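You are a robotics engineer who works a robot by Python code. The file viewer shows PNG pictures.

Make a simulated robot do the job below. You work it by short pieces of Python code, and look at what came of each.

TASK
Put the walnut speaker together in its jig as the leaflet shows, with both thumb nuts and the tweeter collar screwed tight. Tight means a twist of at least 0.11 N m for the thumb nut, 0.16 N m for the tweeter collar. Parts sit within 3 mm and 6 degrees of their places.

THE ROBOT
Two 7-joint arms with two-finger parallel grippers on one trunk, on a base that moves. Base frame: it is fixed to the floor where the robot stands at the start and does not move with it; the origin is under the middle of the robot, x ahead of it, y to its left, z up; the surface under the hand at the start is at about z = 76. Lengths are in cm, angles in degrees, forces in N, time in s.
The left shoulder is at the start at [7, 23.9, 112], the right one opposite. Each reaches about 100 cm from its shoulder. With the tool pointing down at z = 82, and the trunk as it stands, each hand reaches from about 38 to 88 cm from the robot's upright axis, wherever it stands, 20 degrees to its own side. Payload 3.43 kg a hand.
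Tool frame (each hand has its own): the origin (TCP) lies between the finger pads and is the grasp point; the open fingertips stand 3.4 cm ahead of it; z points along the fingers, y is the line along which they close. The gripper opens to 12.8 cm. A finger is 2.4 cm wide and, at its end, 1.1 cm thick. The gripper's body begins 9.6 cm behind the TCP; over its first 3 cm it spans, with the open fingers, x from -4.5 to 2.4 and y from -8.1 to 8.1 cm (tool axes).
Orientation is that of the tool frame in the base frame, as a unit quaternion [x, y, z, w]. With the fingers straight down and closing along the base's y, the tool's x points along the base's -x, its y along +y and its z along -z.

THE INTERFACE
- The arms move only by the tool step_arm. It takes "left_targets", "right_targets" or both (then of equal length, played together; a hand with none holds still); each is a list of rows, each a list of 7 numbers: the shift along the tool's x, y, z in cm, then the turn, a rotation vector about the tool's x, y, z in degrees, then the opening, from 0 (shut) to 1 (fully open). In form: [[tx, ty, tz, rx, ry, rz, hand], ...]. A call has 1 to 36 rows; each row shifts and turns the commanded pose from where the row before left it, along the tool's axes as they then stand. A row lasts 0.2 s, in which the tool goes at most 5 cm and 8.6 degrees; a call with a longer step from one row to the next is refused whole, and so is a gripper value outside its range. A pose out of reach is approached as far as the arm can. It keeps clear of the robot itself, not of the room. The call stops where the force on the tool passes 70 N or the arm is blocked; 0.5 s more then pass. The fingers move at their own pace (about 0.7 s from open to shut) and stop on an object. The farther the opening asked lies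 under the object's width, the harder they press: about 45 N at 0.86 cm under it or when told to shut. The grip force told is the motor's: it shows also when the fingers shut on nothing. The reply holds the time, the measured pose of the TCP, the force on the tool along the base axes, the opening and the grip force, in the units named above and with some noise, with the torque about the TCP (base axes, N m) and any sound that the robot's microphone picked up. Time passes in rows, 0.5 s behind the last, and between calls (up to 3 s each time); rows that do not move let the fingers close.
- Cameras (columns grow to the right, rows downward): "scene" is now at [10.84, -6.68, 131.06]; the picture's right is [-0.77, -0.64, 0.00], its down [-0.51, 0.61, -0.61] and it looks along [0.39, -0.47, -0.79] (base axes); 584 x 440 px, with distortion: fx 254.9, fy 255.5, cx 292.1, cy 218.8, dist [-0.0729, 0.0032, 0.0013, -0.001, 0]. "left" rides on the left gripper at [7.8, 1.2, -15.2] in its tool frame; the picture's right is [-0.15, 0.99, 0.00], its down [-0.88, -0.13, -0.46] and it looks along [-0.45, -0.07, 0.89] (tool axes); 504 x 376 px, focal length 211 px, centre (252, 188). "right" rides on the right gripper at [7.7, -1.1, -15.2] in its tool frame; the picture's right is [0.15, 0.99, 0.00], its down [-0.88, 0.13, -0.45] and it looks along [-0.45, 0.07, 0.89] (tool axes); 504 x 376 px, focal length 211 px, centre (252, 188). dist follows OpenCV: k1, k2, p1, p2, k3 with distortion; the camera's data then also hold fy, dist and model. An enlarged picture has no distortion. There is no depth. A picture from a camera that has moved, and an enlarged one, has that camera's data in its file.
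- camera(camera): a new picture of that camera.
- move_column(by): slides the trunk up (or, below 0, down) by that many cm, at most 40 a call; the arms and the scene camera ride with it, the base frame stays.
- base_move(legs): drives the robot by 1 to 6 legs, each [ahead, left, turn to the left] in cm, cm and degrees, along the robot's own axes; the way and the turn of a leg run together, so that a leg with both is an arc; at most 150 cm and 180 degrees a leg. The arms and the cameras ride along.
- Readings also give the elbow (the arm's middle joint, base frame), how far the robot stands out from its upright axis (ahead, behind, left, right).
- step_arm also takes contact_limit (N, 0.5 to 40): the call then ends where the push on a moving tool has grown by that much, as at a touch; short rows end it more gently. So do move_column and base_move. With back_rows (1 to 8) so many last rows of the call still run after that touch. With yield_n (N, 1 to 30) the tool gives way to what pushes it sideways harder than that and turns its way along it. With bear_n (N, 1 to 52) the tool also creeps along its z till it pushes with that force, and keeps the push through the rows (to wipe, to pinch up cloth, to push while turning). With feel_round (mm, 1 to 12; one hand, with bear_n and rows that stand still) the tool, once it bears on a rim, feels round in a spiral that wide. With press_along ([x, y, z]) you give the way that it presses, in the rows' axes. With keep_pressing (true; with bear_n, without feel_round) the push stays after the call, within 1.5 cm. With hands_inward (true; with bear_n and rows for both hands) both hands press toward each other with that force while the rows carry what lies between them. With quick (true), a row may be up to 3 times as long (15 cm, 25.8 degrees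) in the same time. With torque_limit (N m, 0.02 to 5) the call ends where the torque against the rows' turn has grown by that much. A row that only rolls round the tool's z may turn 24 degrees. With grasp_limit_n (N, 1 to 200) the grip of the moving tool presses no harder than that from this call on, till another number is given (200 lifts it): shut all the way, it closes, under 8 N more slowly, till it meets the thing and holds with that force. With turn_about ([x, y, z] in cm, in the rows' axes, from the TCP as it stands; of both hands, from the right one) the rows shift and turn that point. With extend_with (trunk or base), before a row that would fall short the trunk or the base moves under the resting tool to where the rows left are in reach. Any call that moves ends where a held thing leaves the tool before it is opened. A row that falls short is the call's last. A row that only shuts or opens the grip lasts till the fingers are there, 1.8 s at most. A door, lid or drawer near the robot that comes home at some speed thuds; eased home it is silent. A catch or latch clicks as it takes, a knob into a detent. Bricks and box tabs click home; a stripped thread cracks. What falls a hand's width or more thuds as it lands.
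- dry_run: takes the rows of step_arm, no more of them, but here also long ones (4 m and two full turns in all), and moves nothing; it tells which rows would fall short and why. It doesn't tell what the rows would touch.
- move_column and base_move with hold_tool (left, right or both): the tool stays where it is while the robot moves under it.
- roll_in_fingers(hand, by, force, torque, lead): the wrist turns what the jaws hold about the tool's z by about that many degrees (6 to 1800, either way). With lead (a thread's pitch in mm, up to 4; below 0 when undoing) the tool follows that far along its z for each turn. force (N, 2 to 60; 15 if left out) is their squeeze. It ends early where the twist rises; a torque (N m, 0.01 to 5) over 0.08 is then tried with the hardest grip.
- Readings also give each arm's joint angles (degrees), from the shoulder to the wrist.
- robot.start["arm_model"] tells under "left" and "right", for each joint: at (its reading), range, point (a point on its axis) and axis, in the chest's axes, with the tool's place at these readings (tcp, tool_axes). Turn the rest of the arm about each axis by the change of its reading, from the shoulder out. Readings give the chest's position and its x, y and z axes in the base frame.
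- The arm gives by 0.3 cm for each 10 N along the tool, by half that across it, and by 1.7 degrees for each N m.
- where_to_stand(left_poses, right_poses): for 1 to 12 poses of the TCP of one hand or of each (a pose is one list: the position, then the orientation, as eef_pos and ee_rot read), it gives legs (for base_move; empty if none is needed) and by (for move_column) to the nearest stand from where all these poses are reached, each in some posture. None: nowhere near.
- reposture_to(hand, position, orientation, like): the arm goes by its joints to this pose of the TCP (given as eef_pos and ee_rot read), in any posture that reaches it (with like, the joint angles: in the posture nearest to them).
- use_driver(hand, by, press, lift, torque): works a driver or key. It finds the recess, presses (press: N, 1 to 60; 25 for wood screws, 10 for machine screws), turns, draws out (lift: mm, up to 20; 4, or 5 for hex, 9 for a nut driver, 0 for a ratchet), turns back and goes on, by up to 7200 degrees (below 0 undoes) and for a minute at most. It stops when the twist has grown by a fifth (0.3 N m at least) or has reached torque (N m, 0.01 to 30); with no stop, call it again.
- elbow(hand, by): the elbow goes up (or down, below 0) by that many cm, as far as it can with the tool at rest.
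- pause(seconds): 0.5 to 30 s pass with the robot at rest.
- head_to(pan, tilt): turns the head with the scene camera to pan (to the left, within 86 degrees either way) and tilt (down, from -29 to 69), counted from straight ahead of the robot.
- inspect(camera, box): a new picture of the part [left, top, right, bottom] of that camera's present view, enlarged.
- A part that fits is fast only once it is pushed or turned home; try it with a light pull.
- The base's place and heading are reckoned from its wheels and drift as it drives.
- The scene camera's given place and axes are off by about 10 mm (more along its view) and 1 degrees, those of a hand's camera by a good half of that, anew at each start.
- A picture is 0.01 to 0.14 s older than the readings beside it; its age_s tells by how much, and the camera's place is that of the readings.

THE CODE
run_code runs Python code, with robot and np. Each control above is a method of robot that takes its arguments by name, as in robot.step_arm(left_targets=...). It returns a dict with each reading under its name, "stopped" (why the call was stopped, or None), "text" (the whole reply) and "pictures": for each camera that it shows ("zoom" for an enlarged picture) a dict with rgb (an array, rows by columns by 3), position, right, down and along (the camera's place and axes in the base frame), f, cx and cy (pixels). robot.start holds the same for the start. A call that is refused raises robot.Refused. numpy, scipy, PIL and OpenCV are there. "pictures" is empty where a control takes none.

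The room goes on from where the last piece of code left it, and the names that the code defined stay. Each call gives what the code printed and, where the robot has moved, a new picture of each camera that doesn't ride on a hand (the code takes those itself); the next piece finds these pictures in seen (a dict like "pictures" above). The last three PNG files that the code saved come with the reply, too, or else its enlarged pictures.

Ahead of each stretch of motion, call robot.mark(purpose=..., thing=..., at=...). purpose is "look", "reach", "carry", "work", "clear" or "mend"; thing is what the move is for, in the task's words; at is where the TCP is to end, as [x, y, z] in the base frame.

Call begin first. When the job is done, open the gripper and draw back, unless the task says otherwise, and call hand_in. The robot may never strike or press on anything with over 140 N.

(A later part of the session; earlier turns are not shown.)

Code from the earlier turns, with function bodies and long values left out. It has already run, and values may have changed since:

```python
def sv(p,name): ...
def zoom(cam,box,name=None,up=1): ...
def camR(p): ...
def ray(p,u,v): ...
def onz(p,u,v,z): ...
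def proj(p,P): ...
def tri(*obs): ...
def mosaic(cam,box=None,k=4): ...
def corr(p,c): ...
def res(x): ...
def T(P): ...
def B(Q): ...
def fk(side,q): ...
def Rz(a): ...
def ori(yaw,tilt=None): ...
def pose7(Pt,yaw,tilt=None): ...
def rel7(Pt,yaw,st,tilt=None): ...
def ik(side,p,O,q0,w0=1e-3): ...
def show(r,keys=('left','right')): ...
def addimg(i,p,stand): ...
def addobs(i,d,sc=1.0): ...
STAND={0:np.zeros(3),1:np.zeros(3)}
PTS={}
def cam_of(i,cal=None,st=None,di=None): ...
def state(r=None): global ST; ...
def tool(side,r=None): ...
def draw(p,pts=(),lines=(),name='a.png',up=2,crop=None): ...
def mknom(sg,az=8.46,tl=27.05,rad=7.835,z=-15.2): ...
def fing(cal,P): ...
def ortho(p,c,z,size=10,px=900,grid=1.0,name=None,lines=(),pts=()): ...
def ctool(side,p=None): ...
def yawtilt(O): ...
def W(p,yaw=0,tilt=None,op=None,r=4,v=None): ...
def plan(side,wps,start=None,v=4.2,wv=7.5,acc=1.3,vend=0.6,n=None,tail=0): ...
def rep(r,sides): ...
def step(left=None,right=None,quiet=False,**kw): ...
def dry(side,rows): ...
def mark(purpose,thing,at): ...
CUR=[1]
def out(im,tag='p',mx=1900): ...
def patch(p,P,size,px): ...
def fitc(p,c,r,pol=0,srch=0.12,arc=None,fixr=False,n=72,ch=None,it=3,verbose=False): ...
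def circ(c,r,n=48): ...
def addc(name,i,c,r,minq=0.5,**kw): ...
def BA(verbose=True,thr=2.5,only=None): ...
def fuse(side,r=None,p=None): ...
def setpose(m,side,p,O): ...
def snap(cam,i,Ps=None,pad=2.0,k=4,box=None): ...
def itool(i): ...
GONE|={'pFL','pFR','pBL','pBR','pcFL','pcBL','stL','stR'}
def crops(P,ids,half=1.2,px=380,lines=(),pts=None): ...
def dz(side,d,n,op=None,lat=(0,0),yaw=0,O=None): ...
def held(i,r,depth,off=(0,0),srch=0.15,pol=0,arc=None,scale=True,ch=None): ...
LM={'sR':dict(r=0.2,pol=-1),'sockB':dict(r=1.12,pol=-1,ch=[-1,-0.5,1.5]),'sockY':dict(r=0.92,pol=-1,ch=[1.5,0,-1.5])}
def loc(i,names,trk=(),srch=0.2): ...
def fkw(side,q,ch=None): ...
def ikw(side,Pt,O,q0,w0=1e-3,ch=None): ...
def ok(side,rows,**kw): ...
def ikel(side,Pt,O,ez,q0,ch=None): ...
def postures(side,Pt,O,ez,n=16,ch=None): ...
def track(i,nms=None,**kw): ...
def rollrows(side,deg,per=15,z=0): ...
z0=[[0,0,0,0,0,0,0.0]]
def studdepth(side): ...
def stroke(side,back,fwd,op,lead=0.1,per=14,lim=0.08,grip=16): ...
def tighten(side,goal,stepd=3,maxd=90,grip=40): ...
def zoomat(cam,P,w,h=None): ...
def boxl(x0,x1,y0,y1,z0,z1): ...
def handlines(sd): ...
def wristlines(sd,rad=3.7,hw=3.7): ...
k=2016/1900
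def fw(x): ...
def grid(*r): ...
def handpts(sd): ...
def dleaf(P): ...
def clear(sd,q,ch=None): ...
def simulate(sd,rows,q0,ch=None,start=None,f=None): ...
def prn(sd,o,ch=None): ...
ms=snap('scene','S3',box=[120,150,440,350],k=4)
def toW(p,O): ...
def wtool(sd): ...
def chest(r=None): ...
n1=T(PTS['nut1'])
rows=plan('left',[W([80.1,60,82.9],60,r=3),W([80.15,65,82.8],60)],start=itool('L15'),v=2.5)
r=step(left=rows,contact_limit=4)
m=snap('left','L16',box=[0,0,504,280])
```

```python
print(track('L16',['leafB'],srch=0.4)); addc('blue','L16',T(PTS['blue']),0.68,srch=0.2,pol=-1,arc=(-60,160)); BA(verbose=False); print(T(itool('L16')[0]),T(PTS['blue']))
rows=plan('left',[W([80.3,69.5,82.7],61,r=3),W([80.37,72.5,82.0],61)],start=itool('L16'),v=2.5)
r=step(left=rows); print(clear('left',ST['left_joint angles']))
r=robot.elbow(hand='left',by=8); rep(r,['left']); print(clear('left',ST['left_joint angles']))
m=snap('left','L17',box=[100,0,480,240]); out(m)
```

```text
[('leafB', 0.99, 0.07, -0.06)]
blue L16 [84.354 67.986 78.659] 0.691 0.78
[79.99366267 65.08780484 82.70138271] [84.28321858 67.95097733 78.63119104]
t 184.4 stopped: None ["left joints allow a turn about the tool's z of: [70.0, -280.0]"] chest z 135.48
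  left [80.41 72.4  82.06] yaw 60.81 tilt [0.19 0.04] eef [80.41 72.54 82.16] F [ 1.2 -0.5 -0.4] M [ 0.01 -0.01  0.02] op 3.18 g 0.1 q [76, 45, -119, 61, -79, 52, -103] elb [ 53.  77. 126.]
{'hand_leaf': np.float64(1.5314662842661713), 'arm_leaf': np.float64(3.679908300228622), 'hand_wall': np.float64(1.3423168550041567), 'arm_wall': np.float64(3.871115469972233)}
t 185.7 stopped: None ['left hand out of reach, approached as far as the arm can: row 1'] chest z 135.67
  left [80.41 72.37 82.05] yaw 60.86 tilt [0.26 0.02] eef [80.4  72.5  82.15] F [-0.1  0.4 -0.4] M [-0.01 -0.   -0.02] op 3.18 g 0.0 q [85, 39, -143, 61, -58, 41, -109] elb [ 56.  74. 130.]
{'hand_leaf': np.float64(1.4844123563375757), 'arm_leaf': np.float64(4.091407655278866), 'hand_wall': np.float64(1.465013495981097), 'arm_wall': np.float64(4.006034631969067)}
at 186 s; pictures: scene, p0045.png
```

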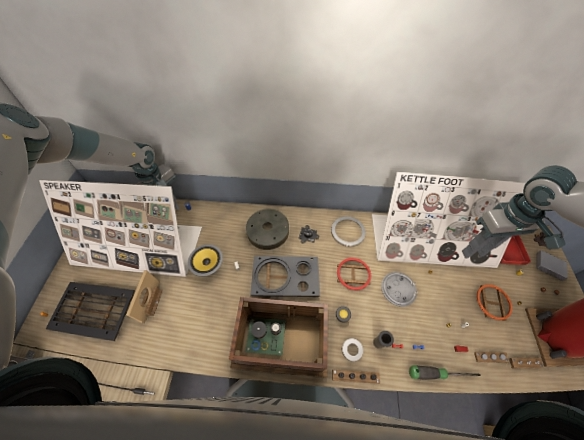

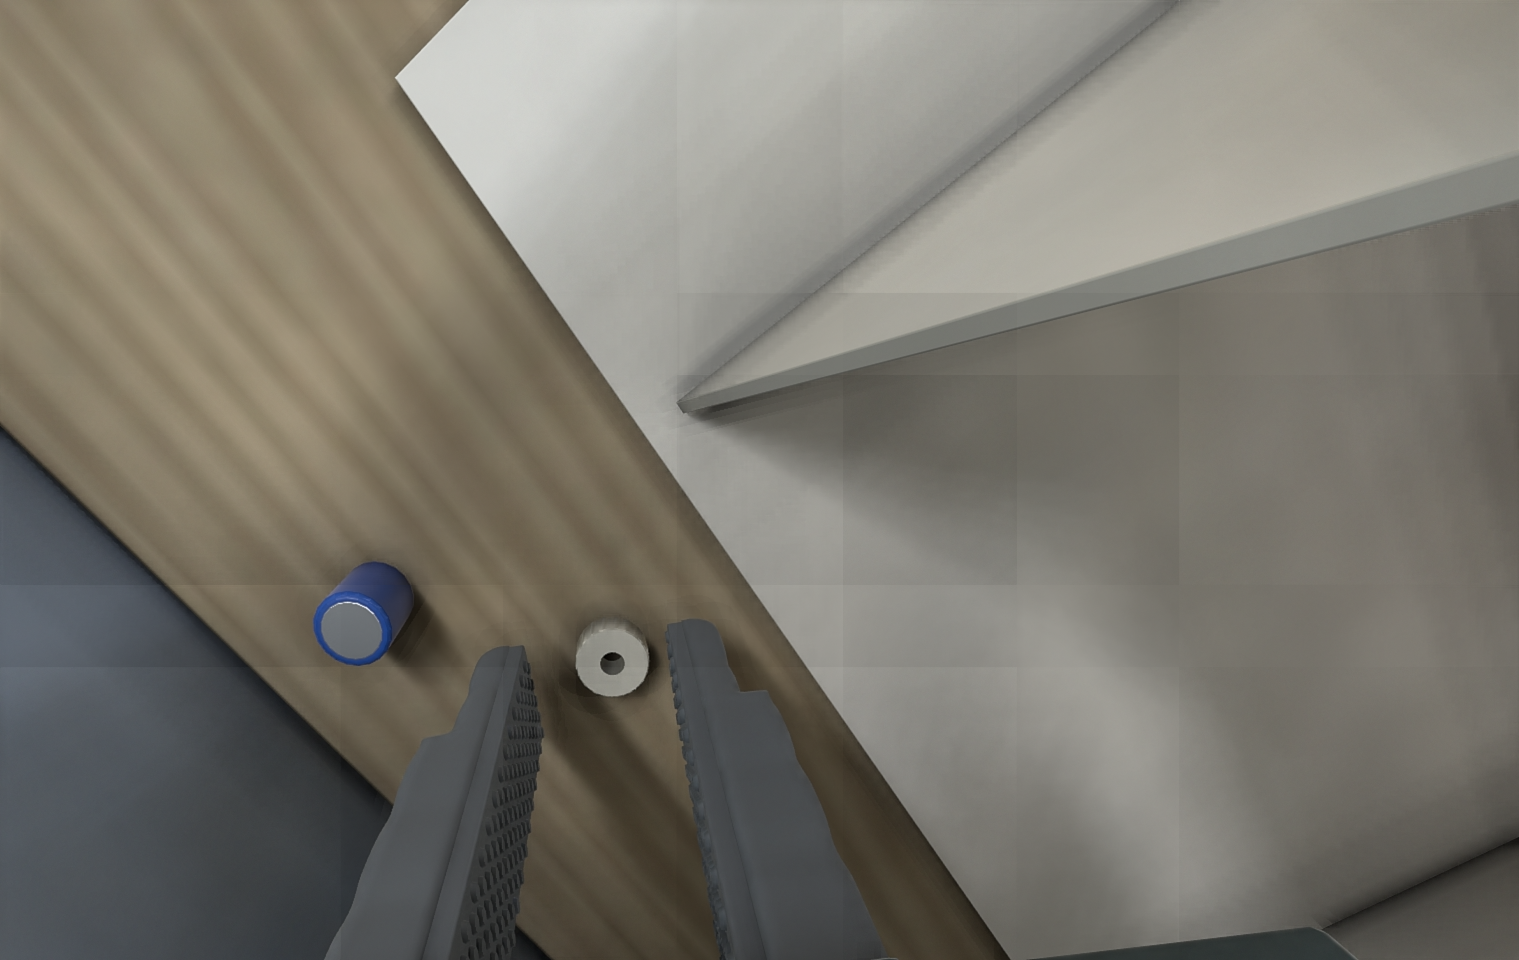

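```python
print(track('L17',['leafB'],srch=0.4)); addc('blue','L17',T(PTS['blue']),0.69,srch=0.2,pol=-1); addc('nut1','L17',T(PTS['nut1']),0.31,srch=0.25,pol=1); addc('nut1','L1',T(PTS['nut1']),0.31,srch=0.15,pol=1)
BA(only=['L16','L17']); p=T(itool('L17')[0]); n1=T(PTS['nut1']); print(p,n1,T(PTS['blue']))
print(fitc(cam_of('L17'),n1,0.93,pol=-1,arc=(-10,150)), fitc(cam_of('L17'),T(PTS['blue']),0.85,pol=0,arc=(-80,120)))
bl=T(PTS['blue'])
out(np.hstack([crops(n1,['L17'],half=1.8,px=700,lines=[circ(n1,0.93),circ(n1-[0,0,1],0.93)]),crops(bl-[0,0,1],['L17'],half=2.2,px=700,lines=[circ(bl,0.85),circ([bl[0],bl[1],n1[2]-1],0.85)])]))
```

```text
[('leafB', 1.0, -0.02, -0.04)]
blue L17 [84.327 67.896 78.631] 0.694 1.0
nut1 L17 [80.478 72.789 76.976] 0.313 1.0
nut1 L1 [80.428 72.784 76.976] 0.301 0.96
scene [ 0.159 -0.134  1.465 -0.241  0.541 -0.191] sd [0.09 0.1  0.08 0.08 0.07 0.07]
left [ 0.075  0.096  0.094 -0.372  0.159  0.365] sd [0.03 0.03 0.05 0.06 0.06 0.06]
right [ 0.304 -0.362 -0.586  0.34  -0.099 -0.095] sd [0.03 0.03 0.05 0.06 0.06 0.06]
stands {0: array([-0.41, -0.11, -0.23]), 2: array([ 0.05, -0.05, -0.04])} rms 0.54
L16 2 [ 0.01 -0.04  0.    0.02 -0.    0.02] []
L17 3 [ 0.02 -0.01  0.02  0.    0.01 -0.01] []
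[80.49992909 72.41254984 82.0788922 ] [80.46315607 72.82736788 76.89653799] [84.2651489  67.91436314 78.67401404]
(array([80.45471924, 72.81473273, 76.89653799]), np.float64(0.9371410524916061), 1.0) (array([84.22628486, 67.90366482, 78.67401404]), np.float64(0.8897071470601199), 0.9722222222222222)
at 186 s; pictures: p0046.png
```

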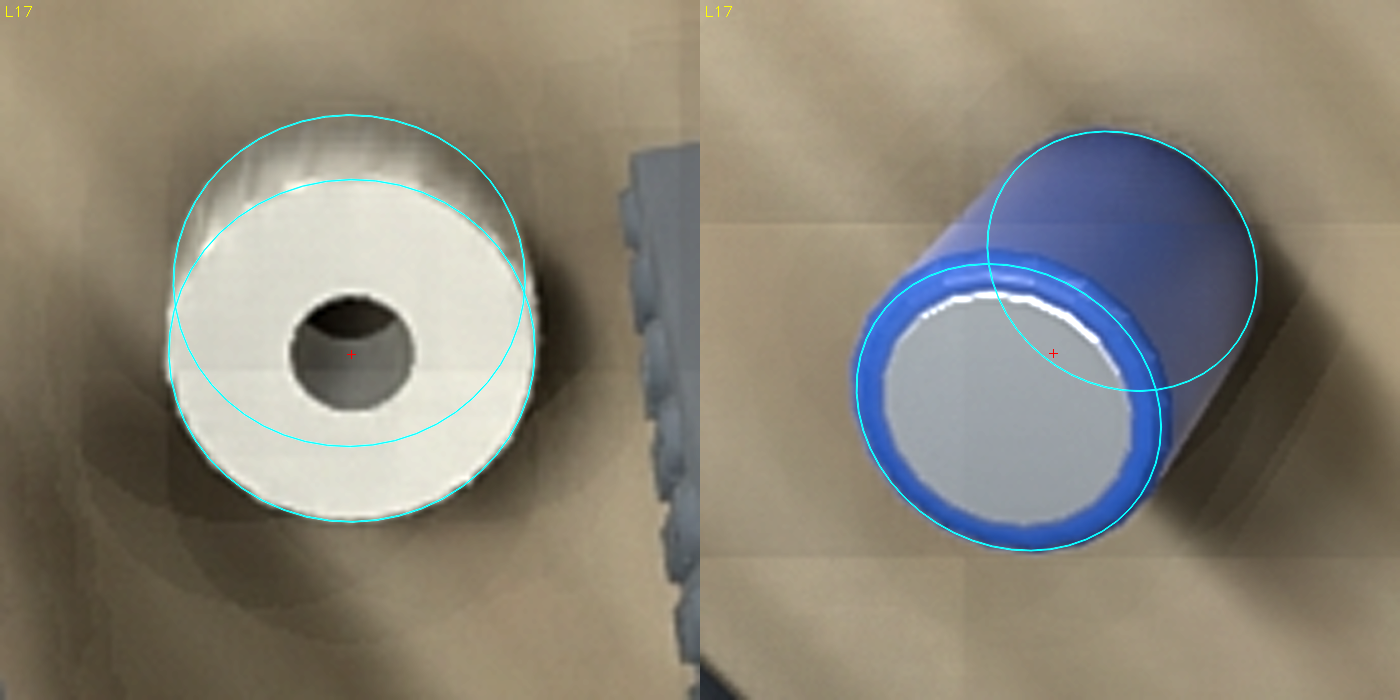

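```python
rows=plan('left',[W([n1[0],n1[1],79.6],61)],start=itool('L17'),v=2.0,vend=0.4)
r=step(left=rows+[[0,0,0,0,0,0,0.0]],grasp_limit_n=20); GONE.add('nut1'); print(clear('left',ST['left_joint angles']))
m=snap('left','L18',box=[190,120,320,210]); o2,c2,r2=held('L18',0.31,2.7,srch=0.15,scale=False)
sL=T(PTS['sL']); mark('carry','second thumb nut',[sL[0],sL[1],83.8])
rows=plan('left',[W([80.4,72.3,82.6],61,r=1.5,v=2),W([80.1,62,83],61,r=4,v=3),W([79.5,52,85],61,r=3),W([66,44,94],100,r=8),W([sL[0]+1,sL[1],92.6],165,r=3),W([sL[0],sL[1],87.3],170,v=3)],start=wtool('left'),vend=0.4)
ok('left',rows); prn('left',simulate('left',rows,ST['left_joint angles'])[:14])
```

```text
t 187.8 stopped: None ["left joints allow a turn about the tool's z of: [60.0, -280.0]"] chest z 135.44
  left [80.35 72.79 79.42] yaw 61.38 tilt [-0.15 -0.03] eef [80.23 72.86 79.48] F [ 0.8  0.4 -0.1] M [0. 0. 0.] op 1.81 g 16.0 q [80, 39, -138, 57, -60, 42, -110] elb [ 56.  74. 127.]
{'hand_leaf': np.float64(2.820337000601576), 'arm_leaf': np.float64(2.5297578580195776), 'hand_wall': np.float64(1.3242295401495454), 'arm_wall': np.float64(3.883229576643865)}
held [ 0.038  0.071 -2.7  ] r 0.317 q 0.88 scaled [ 0.038  0.071 -2.7  ]
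[80.3 72.7 81.1] [83, 40, -139, 60, -61, 42, -108] 0.0 [ 56.  74. 129.] [2.1 3.4 1.3 3.9]
[80.2 71.8 82.8] [86, 40, -140, 63, -63, 42, -105] 0.0 [ 56.  75. 130.] [1.2 4.5 1.4 3.9]
[80.2 69.  83. ] [87, 38, -142, 67, -64, 41, -100] 0.0 [ 57.  74. 131.] [1.  4.7 1.5 4. ]
[80.1 66.1 83.2] [88, 36, -143, 70, -66, 39, -95] 0.0 [ 58.  72. 132.] [1.6 4.7 1.5 4.1]
[80.  63.1 83.4] [90, 34, -145, 72, -67, 38, -91] 0.0 [ 59.  71. 132.] [2.8 4.8 1.6 4.2]
[79.8 59.8 83.8] [91, 31, -146, 75, -68, 37, -85] 0.0 [ 60.  69. 133.] [2.4 5.  1.8 4.4]
[79.6 55.8 84.6] [93, 28, -147, 78, -70, 37, -79] 0.0 [ 61.  67. 134.] [3.2 6.4 2.  4.6]
[78.6 52.2 85.8] [94, 26, -147, 82, -73, 37, -71] 0.0 [ 62.  65. 136.] [3.9 8.6 3.  5.6]
[76.4 50.4 87.3] [97, 26, -147, 89, -78, 37, -55] 0.0 [ 62.  66. 138.] [5.6 9.9 5.1 7.8]
[73.8 48.9 89. ] [100, 26, -147, 96, -84, 37, -39] 0.0 [ 62.  66. 139.] [ 6.8 11.7  7.8 10.4]
[71.2 47.4 90.7] [102, 26, -147, 103, -89, 37, -24] 0.0 [ 61.  66. 141.] [ 8.7 13.9 10.5 13. ]
[68.6 45.9 92.1] [104, 26, -147, 109, -94, 38, -9] 0.0 [ 61.  66. 142.] [10.2 16.3 13.3 15.6]
[65.8 44.4 93.1] [105, 26, -146, 114, -99, 40, 6] 0.0 [ 61.  66. 143.] [12.1 18.7 15.9 18.4]
[63.4 43.3 93.6] [104, 26, -144, 119, -103, 42, 20] 0.0 [ 61.  66. 143.] [13.4 20.6 18.2 20.8]
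at 188 s; pictures: scene, 735_zoom.png, 736_zoom.png, 737_zoom.png
```

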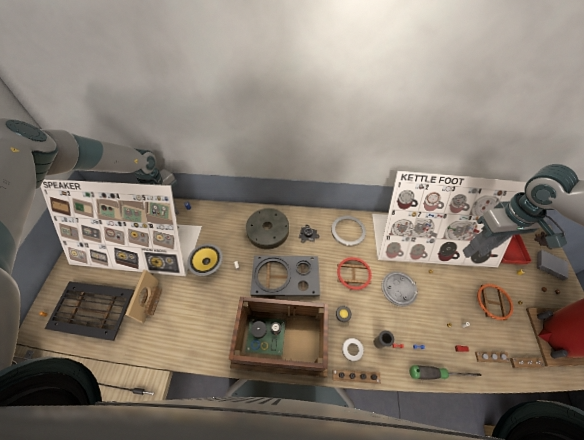

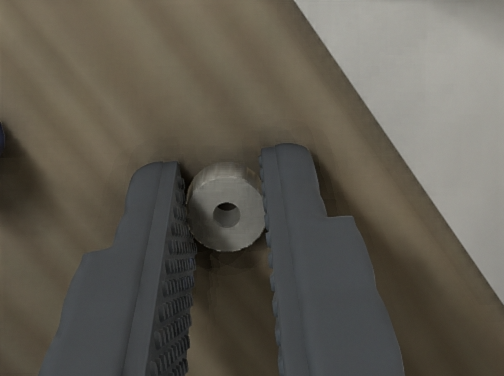

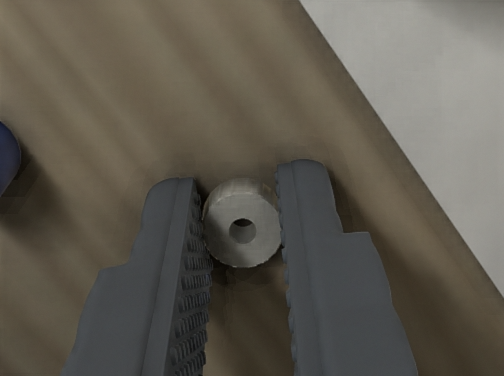

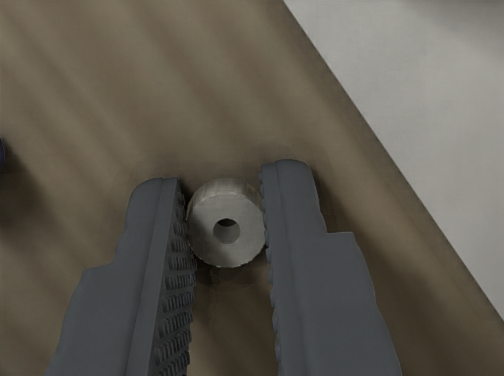

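```python
rows=plan('left',[W([80.3,72.0,81.6],61,r=1.5,v=2),W([80.1,62,81.9],61,r=4,v=3),W([79.5,52,84],61,r=3),W([66,44,94],100,r=8),W([sL[0]+1,sL[1],92.6],165,r=3),W([sL[0],sL[1],87.3],170,v=3)],start=wtool('left'),vend=0.4)
r=step(left=ok('left',rows))
m=snap('left','L19',box=[60,0,440,230]); out(m)
```

```text
t 193.3 stopped: None ["left joints allow a turn about the tool's z of: [310.0, -100.0]"] chest z 135.43
  left [42.68 35.01 87.44] yaw 169.87 tilt [ 0.11 -0.12] eef [42.53 34.91 87.42] F [ 0.2 -0.  -0.3] M [ 0.01  0.01 -0.01] op 1.81 g 16.3 q [64, 26, -118, 138, -135, 84, 111] elb [ 57.  65. 117.]
at 193 s; pictures: scene, p0047.png
```

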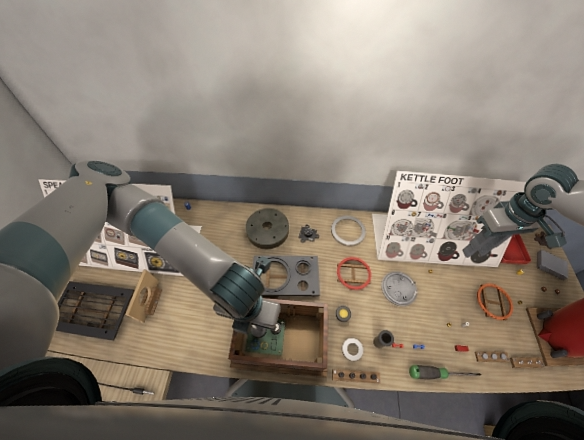

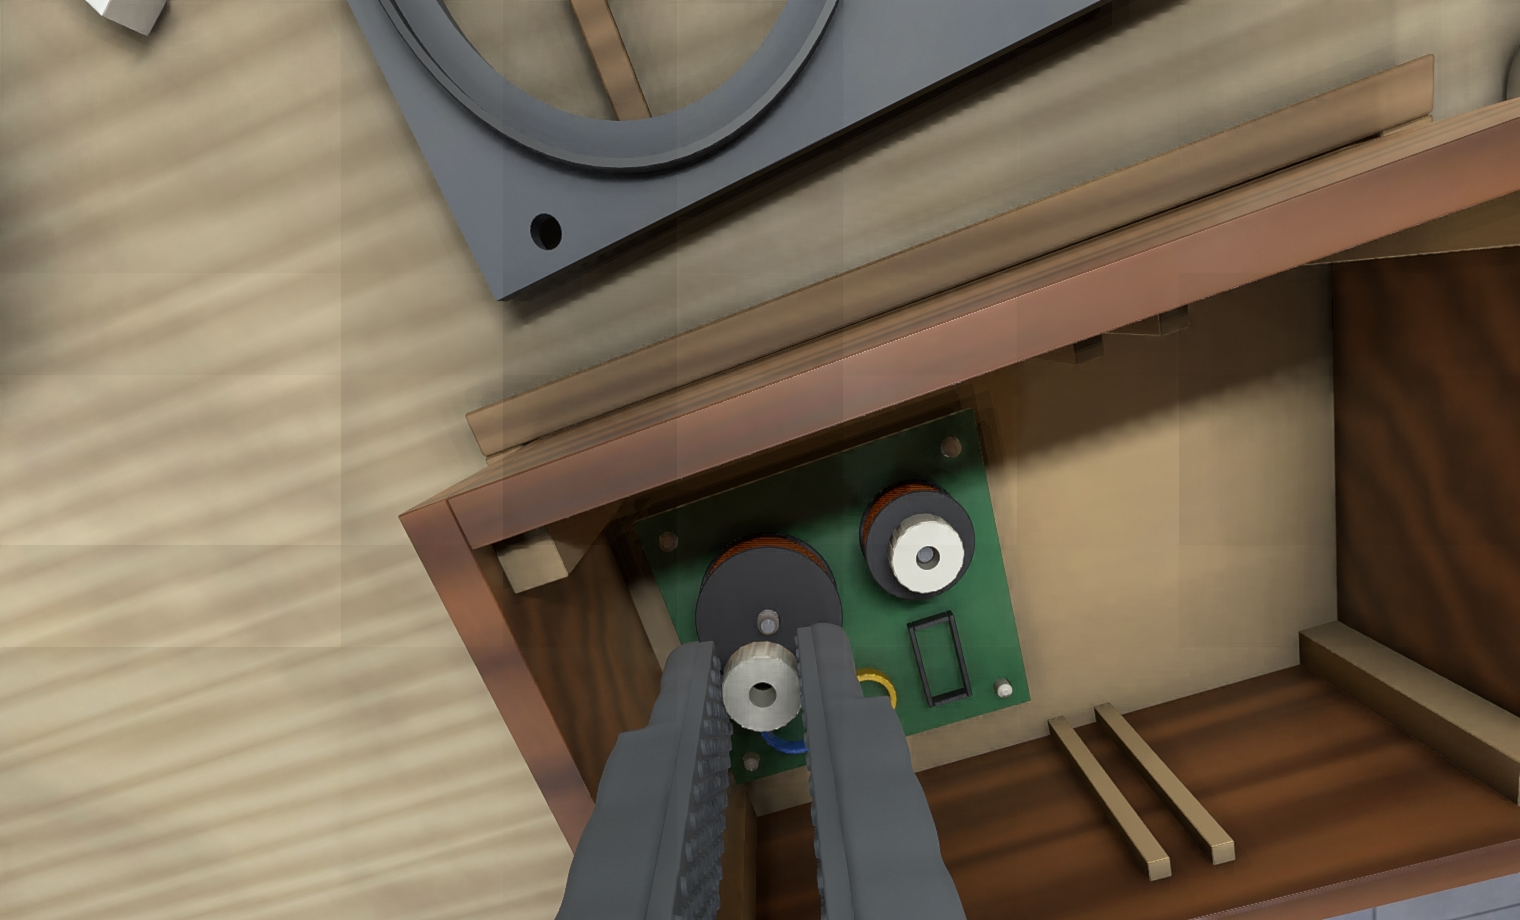

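```python
addobs('L19',dict(bdFR=(1029,700),railFR=(1223,853),railFL=(1159,869),cBL=(400,516))); print(track('L19',['bhFL']))
for i in('L19','S3'): addc('nutR',i,[43.27,30.28,80.55],0.31,srch=0.15,pol=1)
addc('nutR','L19',[43.27,30.28,80.55],0.93,srch=0.15,pol=-1,arc=(80,300),fixr=True); LM['nutR']=dict(r=0.31,pol=1)
BA(verbose=False); addc('sL','L19',T(PTS['sL']),0.2,srch=0.07,pol=-1); addc('sL','S3',T(PTS['sL']),0.2,srch=0.1,pol=-1); BA(only=['L19'])
p=T(itool('L19')[0]); sL=T(PTS['sL']); o2,c2,r2=held('L19',0.31,2.57,srch=0.15,scale=False); d=sL-p-o2; print(p,sL,T(PTS['nutR']),d)
out(crops(c2,['L19'],half=2.2,px=700,lines=[circ(c2,r2),circ(c2,0.93),circ(c2-[0,0,1],0.93),circ(sL,0.2)]))
r=step(left=dz('left',p[2]-84.2,4,lat=d[:2],O=itool('L19')[1]))
m=snap('left','L20',box=[60,0,440,230]); print(track('L20',['bhFL','railFR','railFL','bdFR','cBL'],size=0.9)); p=loc('L20',['nutR'],srch=0.12); d=T(PTS['sL'])-p-o2; print(d)
```

```text
[('bhFL', 0.99, -0.09, -0.05)]
nutR L19 [43.195 30.173 80.55 ] 0.314 1.0
nutR S3 [43.239 30.256 80.55 ] 0.316 0.99
nutR L19 [43.192 30.168 80.55 ] 0.93 0.86
sL L19 [42.728 34.876 80.214] 0.198 0.89
sL S3 [42.712 34.857 80.214] 0.2 1.0
scene [ 0.163 -0.137  1.458 -0.246  0.544 -0.19 ] sd [0.09 0.1  0.08 0.08 0.07 0.07]
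left [ 0.068  0.095  0.095 -0.368  0.168  0.349] sd [0.03 0.03 0.05 0.06 0.06 0.05]
right [ 0.302 -0.355 -0.586  0.353 -0.098 -0.1  ] sd [0.03 0.03 0.05 0.06 0.06 0.06]
stands {0: array([-0.41, -0.12, -0.22]), 2: array([ 0.06, -0.1 ,  0.01])} rms 0.54
L19 7 [-0.07 -0.01  0.05 -0.01  0.02 -0.09] []
held [-0.02   0.003 -2.57 ] r 0.315 q 1.0 scaled [-0.02   0.003 -2.57 ]
[42.72351788 35.03144338 87.38306402] [42.71602977 34.88869463 80.21011786] [43.24820796 30.26082874 80.52329062] [ 0.01247753 -0.1460514  -4.60294616]
t 194.5 stopped: None ["left joints allow a turn about the tool's z of: [300.0, -110.0]"] chest z 135.47
  left [42.51 34.76 84.24] yaw 169.93 tilt [-0.06  0.09] eef [42.65 34.93 84.31] F [-0.5 -0.3 -0.5] M [-0.03 -0.02 -0.02] op 1.81 g 16.8 q [62, 26, -120, 134, -138, 81, 109] elb [ 56.  65. 116.]
[('bhFL', 0.99, -0.05, -0.04), ('bdFR', 0.99, -0.09, 0.03), ('cBL', 0.98, -0.02, -0.02)]
nutR L20 [43.206 30.197 80.523] 0.317 1.0
L20 tool [42.691 34.899 84.217] 169.96 [-0.    0.01  0.  ] DIM [-0.04 -0.01  0.06  0.02 -0.01 -0.05]
[ 0.0454511  -0.01652881 -1.43329573]
at 194 s; pictures: scene, p0048.png
```

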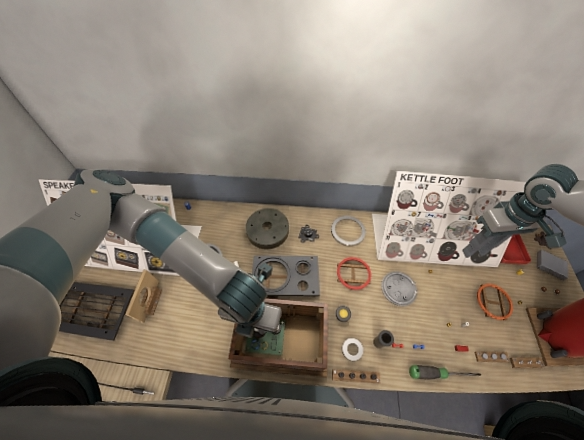

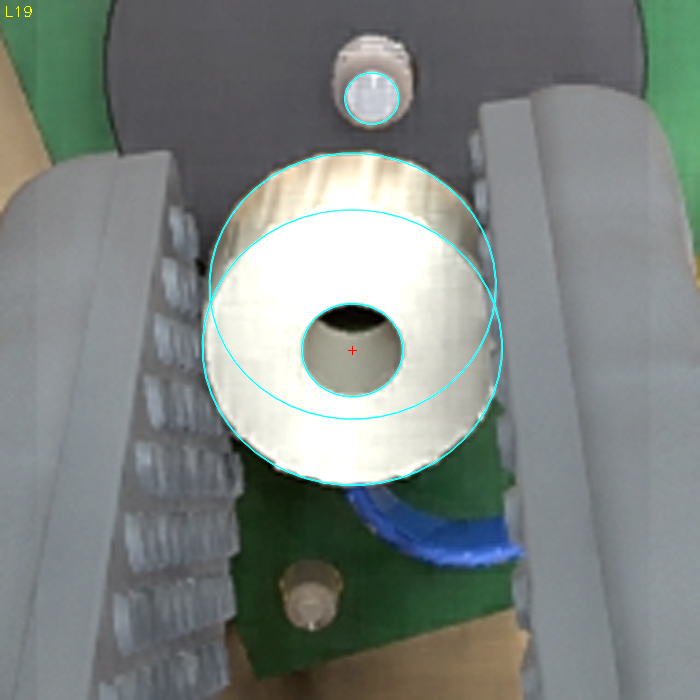

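```python
mark('work','second thumb nut',[sL[0],sL[1],83.2])
r=step(left=dz('left',0.2,1,lat=d[:2])+dz('left',0.9,6),contact_limit=3)
r=step(left=z0*2+rollrows('left',250,16),bear_n=4)
ims=[studdepth('left')]
m=snap('left','L21',box=[60,0,440,230]); out(m); out(ims[0])
```

```text
t 196.3 stopped: stopped in row 7 (left hand): the force on the tool changed by as much as was asked; the commanded pose now lies on the row's line, as far along as the tool got ["left joints allow a turn about the tool's z of: [300.0, -110.0]", "stopped in row 7 (left hand): the force on the tool changed by as much as was asked; the commanded pose now lies on the row's line, as far along as the tool got"] chest z 135.47
  left [42.61 34.72 83.4 ] yaw 169.95 tilt [0.01 0.06] eef [42.59 34.8  83.41] F [ 0.6  1.2 -1.4] M [-0.01 -0.04 -0.02] op 1.81 g 16.8 q [61, 26, -120, 133, -138, 81, 109] elb [ 56.  65. 115.]
t 200.7 stopped: None ["left joints allow a turn about the tool's z of: [50.0, -360.0]"] chest z 135.47
  left [42.8  34.75 83.35] yaw -79.74 tilt [-0.04 -0.09] eef [42.65 34.82 83.48] F [-1.   0.4  3.7] M [ 0.08 -0.06 -0.01] op 1.74 g 17.3 q [83, 6, -148, 133, -142, 58, -112] elb [ 64.  51. 127.]
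at 201 s; pictures: scene, p0049.png, p0050.png
```

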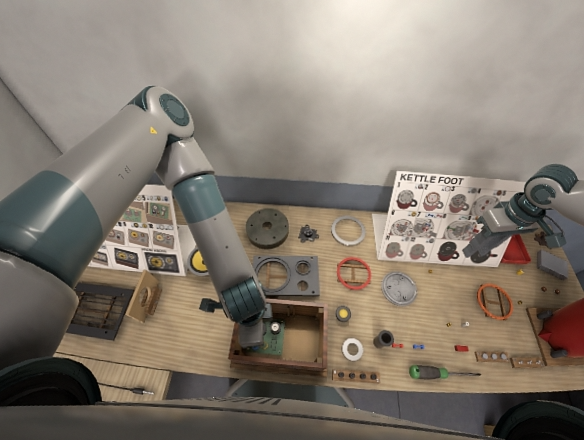

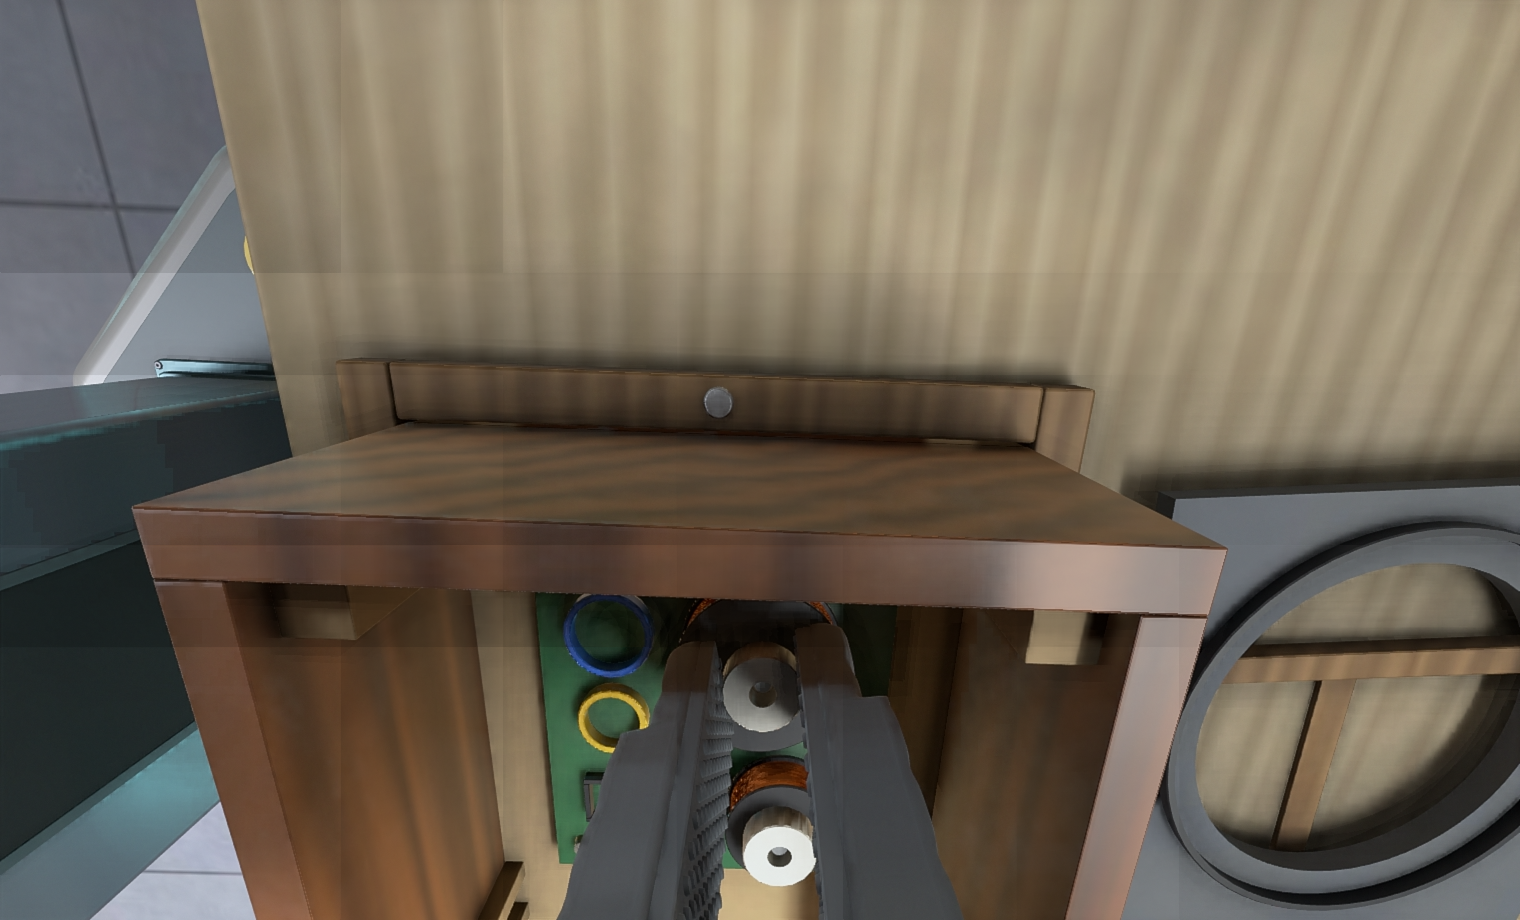

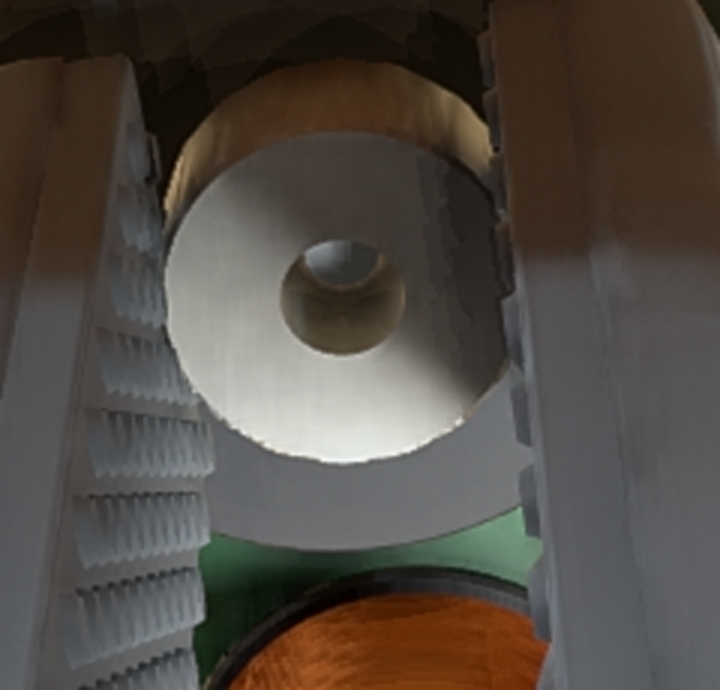

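```python
addobs('L21',dict(cFL=(132,507),cBL=(1227,548),ciFL=(221,583),ciBL=(1141,617),jsL=(718,402))); addc('nutR','L21',T(PTS['nutR']),0.31,srch=0.15,pol=1); addc('sockY','L21',T(PTS['sockY']),**LM['sockY'],srch=0.15)
BA(only=['L21']); print(T(itool('L21')[0]),T(PTS['sL']))
ims=[]
for k_ in range(4):
    r=stroke('left',250,250,2.7,per=15); ims.append(studdepth('left'))
    if r['stopped']: break
out(np.hstack(ims))
```

```text
nutR L21 [43.391 30.12  80.545] 0.313 1.0
sockY L21 [38.923 32.802 78.355] 0.92 0.74
scene [ 0.177 -0.157  1.469 -0.252  0.538 -0.2  ] sd [0.08 0.09 0.08 0.08 0.07 0.07]
left [ 0.059  0.091  0.092 -0.36   0.173  0.326] sd [0.03 0.03 0.05 0.06 0.05 0.05]
right [ 0.302 -0.346 -0.59   0.362 -0.093 -0.11 ] sd [0.03 0.03 0.05 0.06 0.05 0.06]
stands {0: array([-0.41, -0.11, -0.22]), 2: array([ 0.05, -0.09,  0.03])} rms 0.54
L21 7 [-0.08 -0.09  0.05  0.   -0.02 -0.05] []
[42.718059   34.8601098  83.33146853] [42.71594091 34.87688796 80.2331284 ]
t 209.4 stopped: None ["left joints allow a turn about the tool's z of: [50.0, -360.0]"] chest z 135.21
  left [42.54 34.87 83.26] yaw -79.77 tilt [0.22 0.25] eef [42.7  34.88 83.23] F [-0.2  1.9  0.5] M [0.1  0.05 0.  ] op 1.81 g 12.7 q [70, 21, -130, 133, -138, 73, -132] elb [ 60.  61. 119.]
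t 217.6 stopped: None ["left joints allow a turn about the tool's z of: [50.0, -360.0]"] chest z 135.56
  left [42.63 34.87 83.19] yaw -80.29 tilt [0.08 0.24] eef [42.61 34.84 83.27] F [-1.7  1.2 -0.1] M [0.1  0.01 0.05] op 1.75 g 12.9 q [69, 21, -130, 132, -138, 73, -133] elb [ 60.  61. 119.]
t 225.8 stopped: None ["left joints allow a turn about the tool's z of: [50.0, -360.0]"] chest z 135.65
  left [42.66 34.77 83.15] yaw -80.27 tilt [0.39 0.17] eef [42.64 34.9  83.17] F [-2.6  1.6 -0.1] M [ 0.06  0.12 -0.03] op 1.82 g 13.5 q [68, 21, -129, 132, -138, 74, -134] elb [ 59.  62. 119.]
t 232.4 stopped: stopped in row 9 (left hand): the torque grew by the amount asked; the commanded pose is now the measured one ["left joints allow a turn about the tool's z of: [200.0, -220.0]", 'stopped in row 9 (left hand): the torque grew by the amount asked; the commanded pose is now the measured one'] chest z 135.42
  left [42.77 34.67 83.23] yaw 60.70 tilt [ 0.25 -0.14] eef [42.59 34.92 83.14] F [ 1.3 -0.1  0.3] M [-0.03  0.05 -0.1 ] op 1.71 g 13.0 q [50, 30, -106, 132, -140, 90, -11] elb [ 51.  68. 110.]
at 232 s; pictures: scene, p0051.png
```

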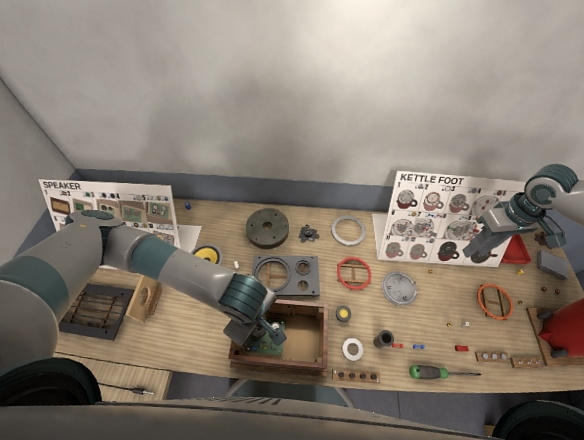

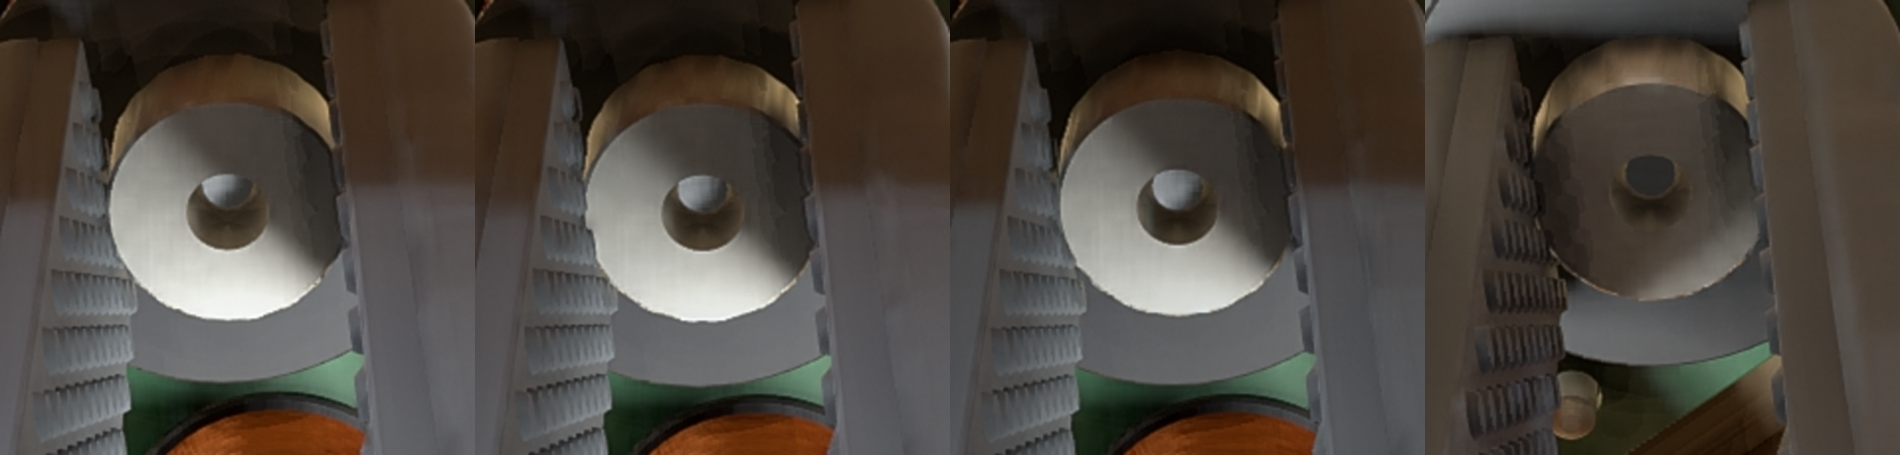

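```python
r=step(left=z0+rollrows('left',30,5),grasp_limit_n=40)
if r['left_torque'][2]<0.2: r=tighten('left',0.18,stepd=8,maxd=32)
```

```text
t 234.2 stopped: None ["left joints allow a turn about the tool's z of: [170.0, -250.0]"] chest z 135.42
  left [42.7  34.74 83.07] yaw 31.76 tilt [ 0.39 -0.27] eef [42.61 34.91 83.13] F [ 0.8 -0.6  1.9] M [ 0.   -0.04  0.18] op 1.65 g 37.6 q [56, 28, -114, 132, -139, 85, -34] elb [ 54.  66. 113.]
8 Mz 0.14 yaw 23.6 F [-0.1, -2.3, 1.2] g 37.8 []
16 Mz 0.25 yaw 15.7 F [-0.3, -0.9, 1.5] g 37.7 []
at 236 s; pictures: scene
```

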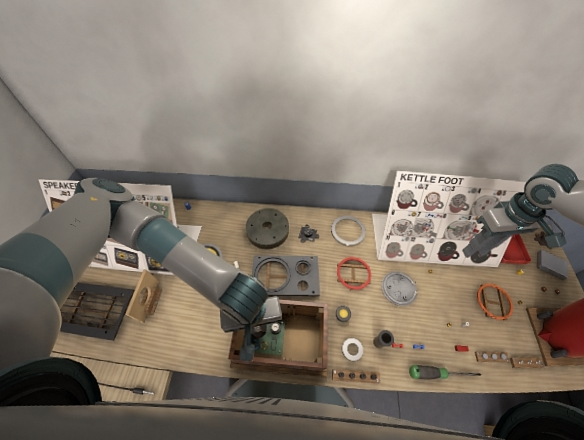

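```python
k=2016/1900
addobs('L14',dict(rsA=(842,347),rsB=(868,350),rsC=(859,411),rsD=(836,407)),k)
addobs('L7',dict(rsA=(571,787),rsB=(588,805),rsC=(553,828),rsD=(535,811)),k)
addobs('L1',dict(rsA=(1315,297),rsB=(1329,288),rsC=(1344,322),rsD=(1327,332)))
BA(only=['L14','L7','L1'])
for n in'ABCD': print(T(PTS['rs'+n]).round(2))
rc=np.mean([T(PTS['rs'+n]) for n in'ABCD'],0)
out(np.hstack([ortho(cam_of(i),rc[:2],rc[2],5,600,grid=0.5) for i in('L14','L7','S3')]))
out(np.hstack([ortho(cam_of(i),(39.4,30.4),78.33,5,600,grid=0.5) for i in('L9','L19','R7')]))
print(T(PTS['sockY']),T(PTS['sockB']))
```

```text
scene [ 0.176 -0.154  1.468 -0.249  0.539 -0.203] sd [0.08 0.09 0.08 0.08 0.07 0.07]
left [ 0.058  0.091  0.093 -0.361  0.175  0.323] sd [0.03 0.03 0.05 0.06 0.05 0.05]
right [ 0.301 -0.346 -0.59   0.361 -0.091 -0.113] sd [0.03 0.03 0.05 0.06 0.05 0.06]
stands {0: array([-0.41, -0.11, -0.22]), 2: array([ 0.05, -0.09,  0.03])} rms 0.55
L14 16 [ 0.01 -0.05 -0.    0.02  0.02  0.11] []
L7 23 [ 0.03 -0.03  0.04 -0.01 -0.01 -0.01] []
L1 31 [ 0.1  -0.03 -0.05  0.02 -0.03 -0.02] []
[60.99 43.84 77.73]
[60.49 44.77 77.85]
[62.7  45.83 77.65]
[63.19 44.89 77.53]
[38.80900178 32.91441522 78.37404077] [38.83336555 35.31640647 78.38375939]
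at 236 s; pictures: p0052.png, p0053.png
```

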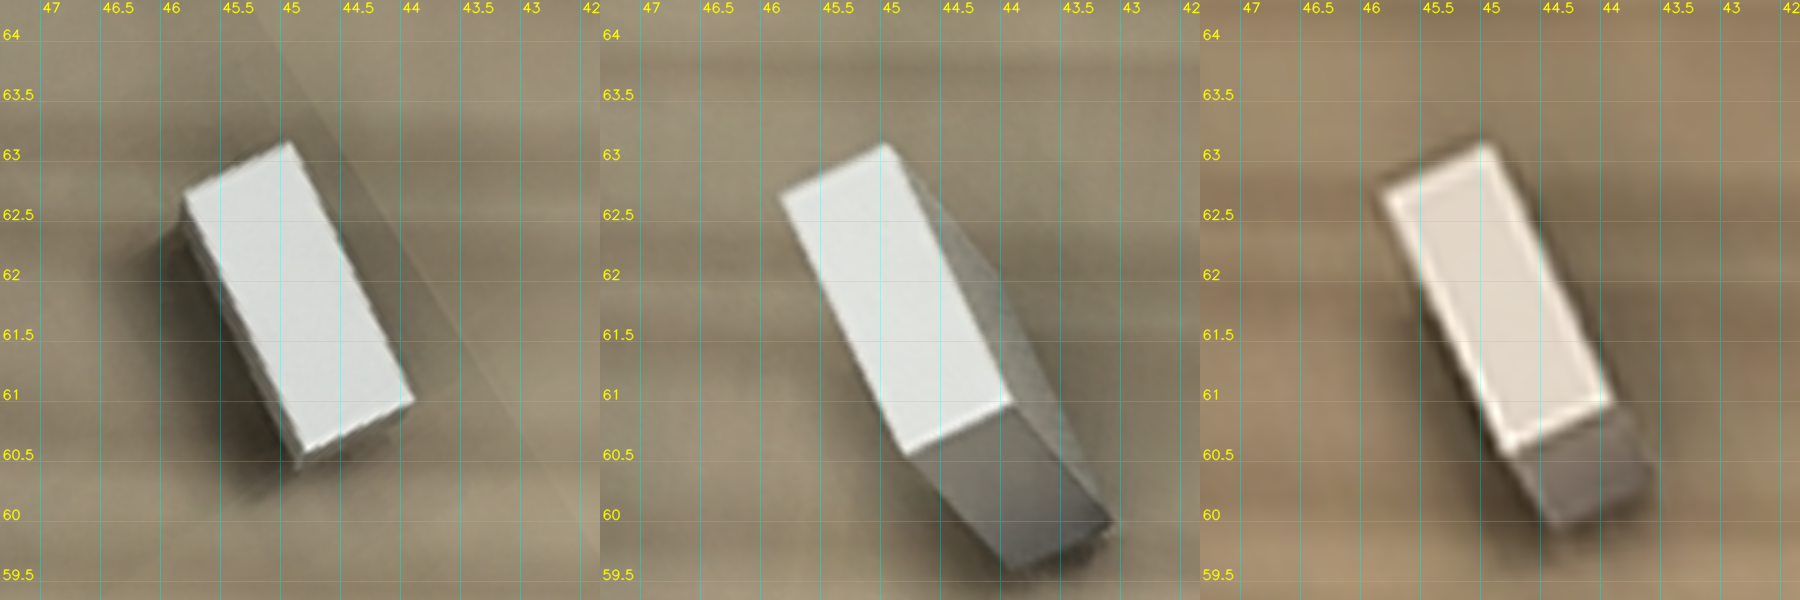

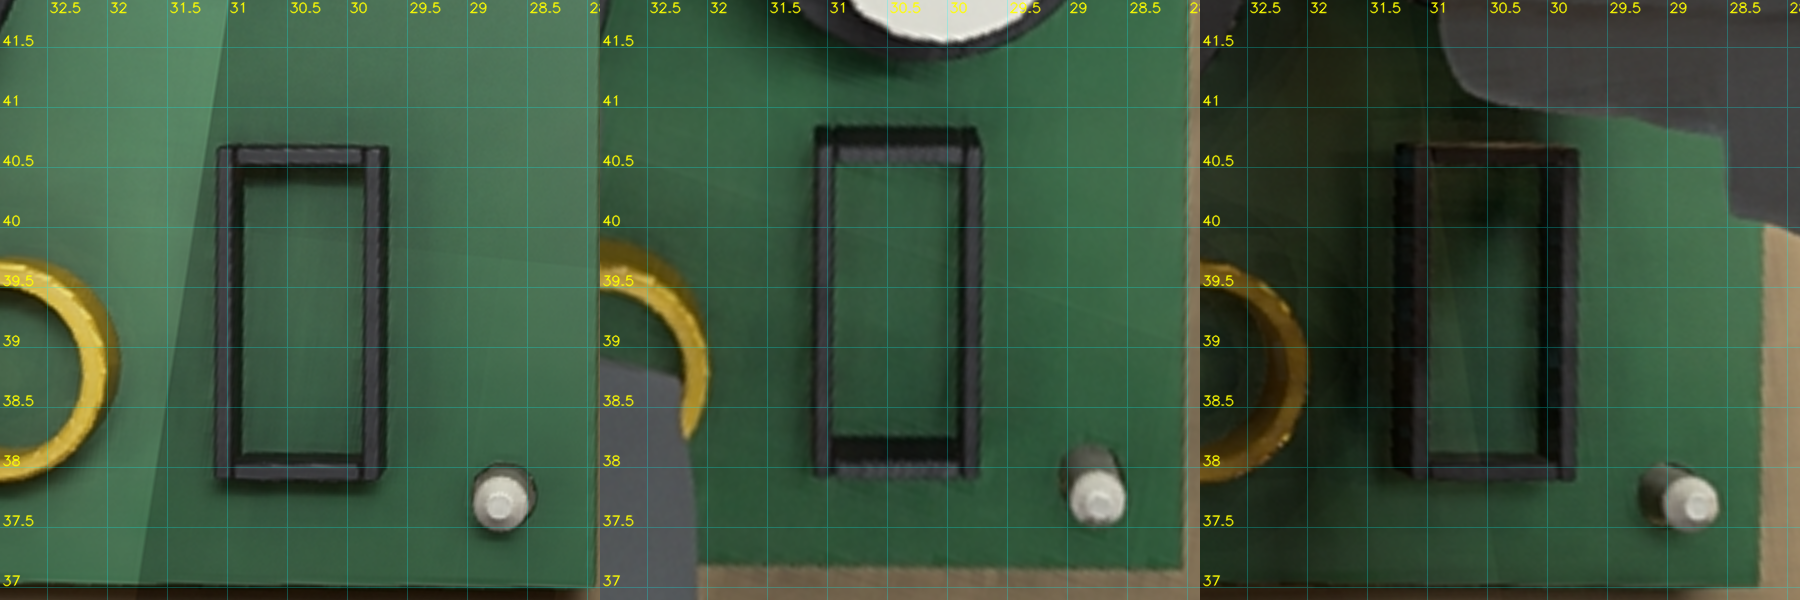

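```python
mark('clear','second thumb nut',[42.7,34.9,92])
r=step(left=[[0,0,0,0,0,0,2.8/12.8]],quiet=True)
ye=T(PTS['yel']); mark('reach','resistor and yellow capacitor',[61.86,44.85,80.1])
rl=plan('left',[W([42.7,34.9,92.5],16,r=2.3),W([57,42.5,92],24,r=4),W([61.86,44.85,84],25.7,op=2.6)],start=wtool('left'))
rr=plan('right',[W([63.5,-45,93],10,r=5),W([ye[0],ye[1],85],10,op=3.0)],start=wtool('right'),n=len(rl))
ok('left',rl); ok('right',rr); ok('right',plan('right',[W([63.5,-45,93],10,r=5),W([ye[0],ye[1],85],10,op=3.0),W([ye[0],ye[1],80.5],10)],start=wtool('right')))
r=step(left=rl,right=rr)
m=snap('left','L22',box=[40,0,440,230]); out(m)
m=snap('right','R10',box=[0,0,504,280]); out(m)
```

```text
t 239.8 stopped: None ["left joints allow a turn about the tool's z of: [110.0, -290.0]", "right joints allow a turn about the tool's z of: [200.0, -140.0]"] chest z 135.42
  left [61.81 44.7  83.93] yaw 25.64 tilt [-0.23  0.13] eef [61.74 44.78 83.82] F [-0.  -0.2  0.4] M [ 0.02  0.03 -0.02] op 2.68 g 0.1 q [70, 41, -110, 112, -119, 66, -74] elb [ 54.  74. 122.]
  right [ 64.94 -50.43  85.05] yaw 9.89 tilt [-0.03 -0.07] eef [ 64.96 -50.54  85.01] F [-0.2 -0.1  0.4] M [-0.03 -0.01  0.  ] op 3.11 g 0.1 q [55, 66, -82, 49, 96, -63, -30] elb [ 37. -37. 124.]
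at 240 s; pictures: scene, p0054.png, p0055.png
```

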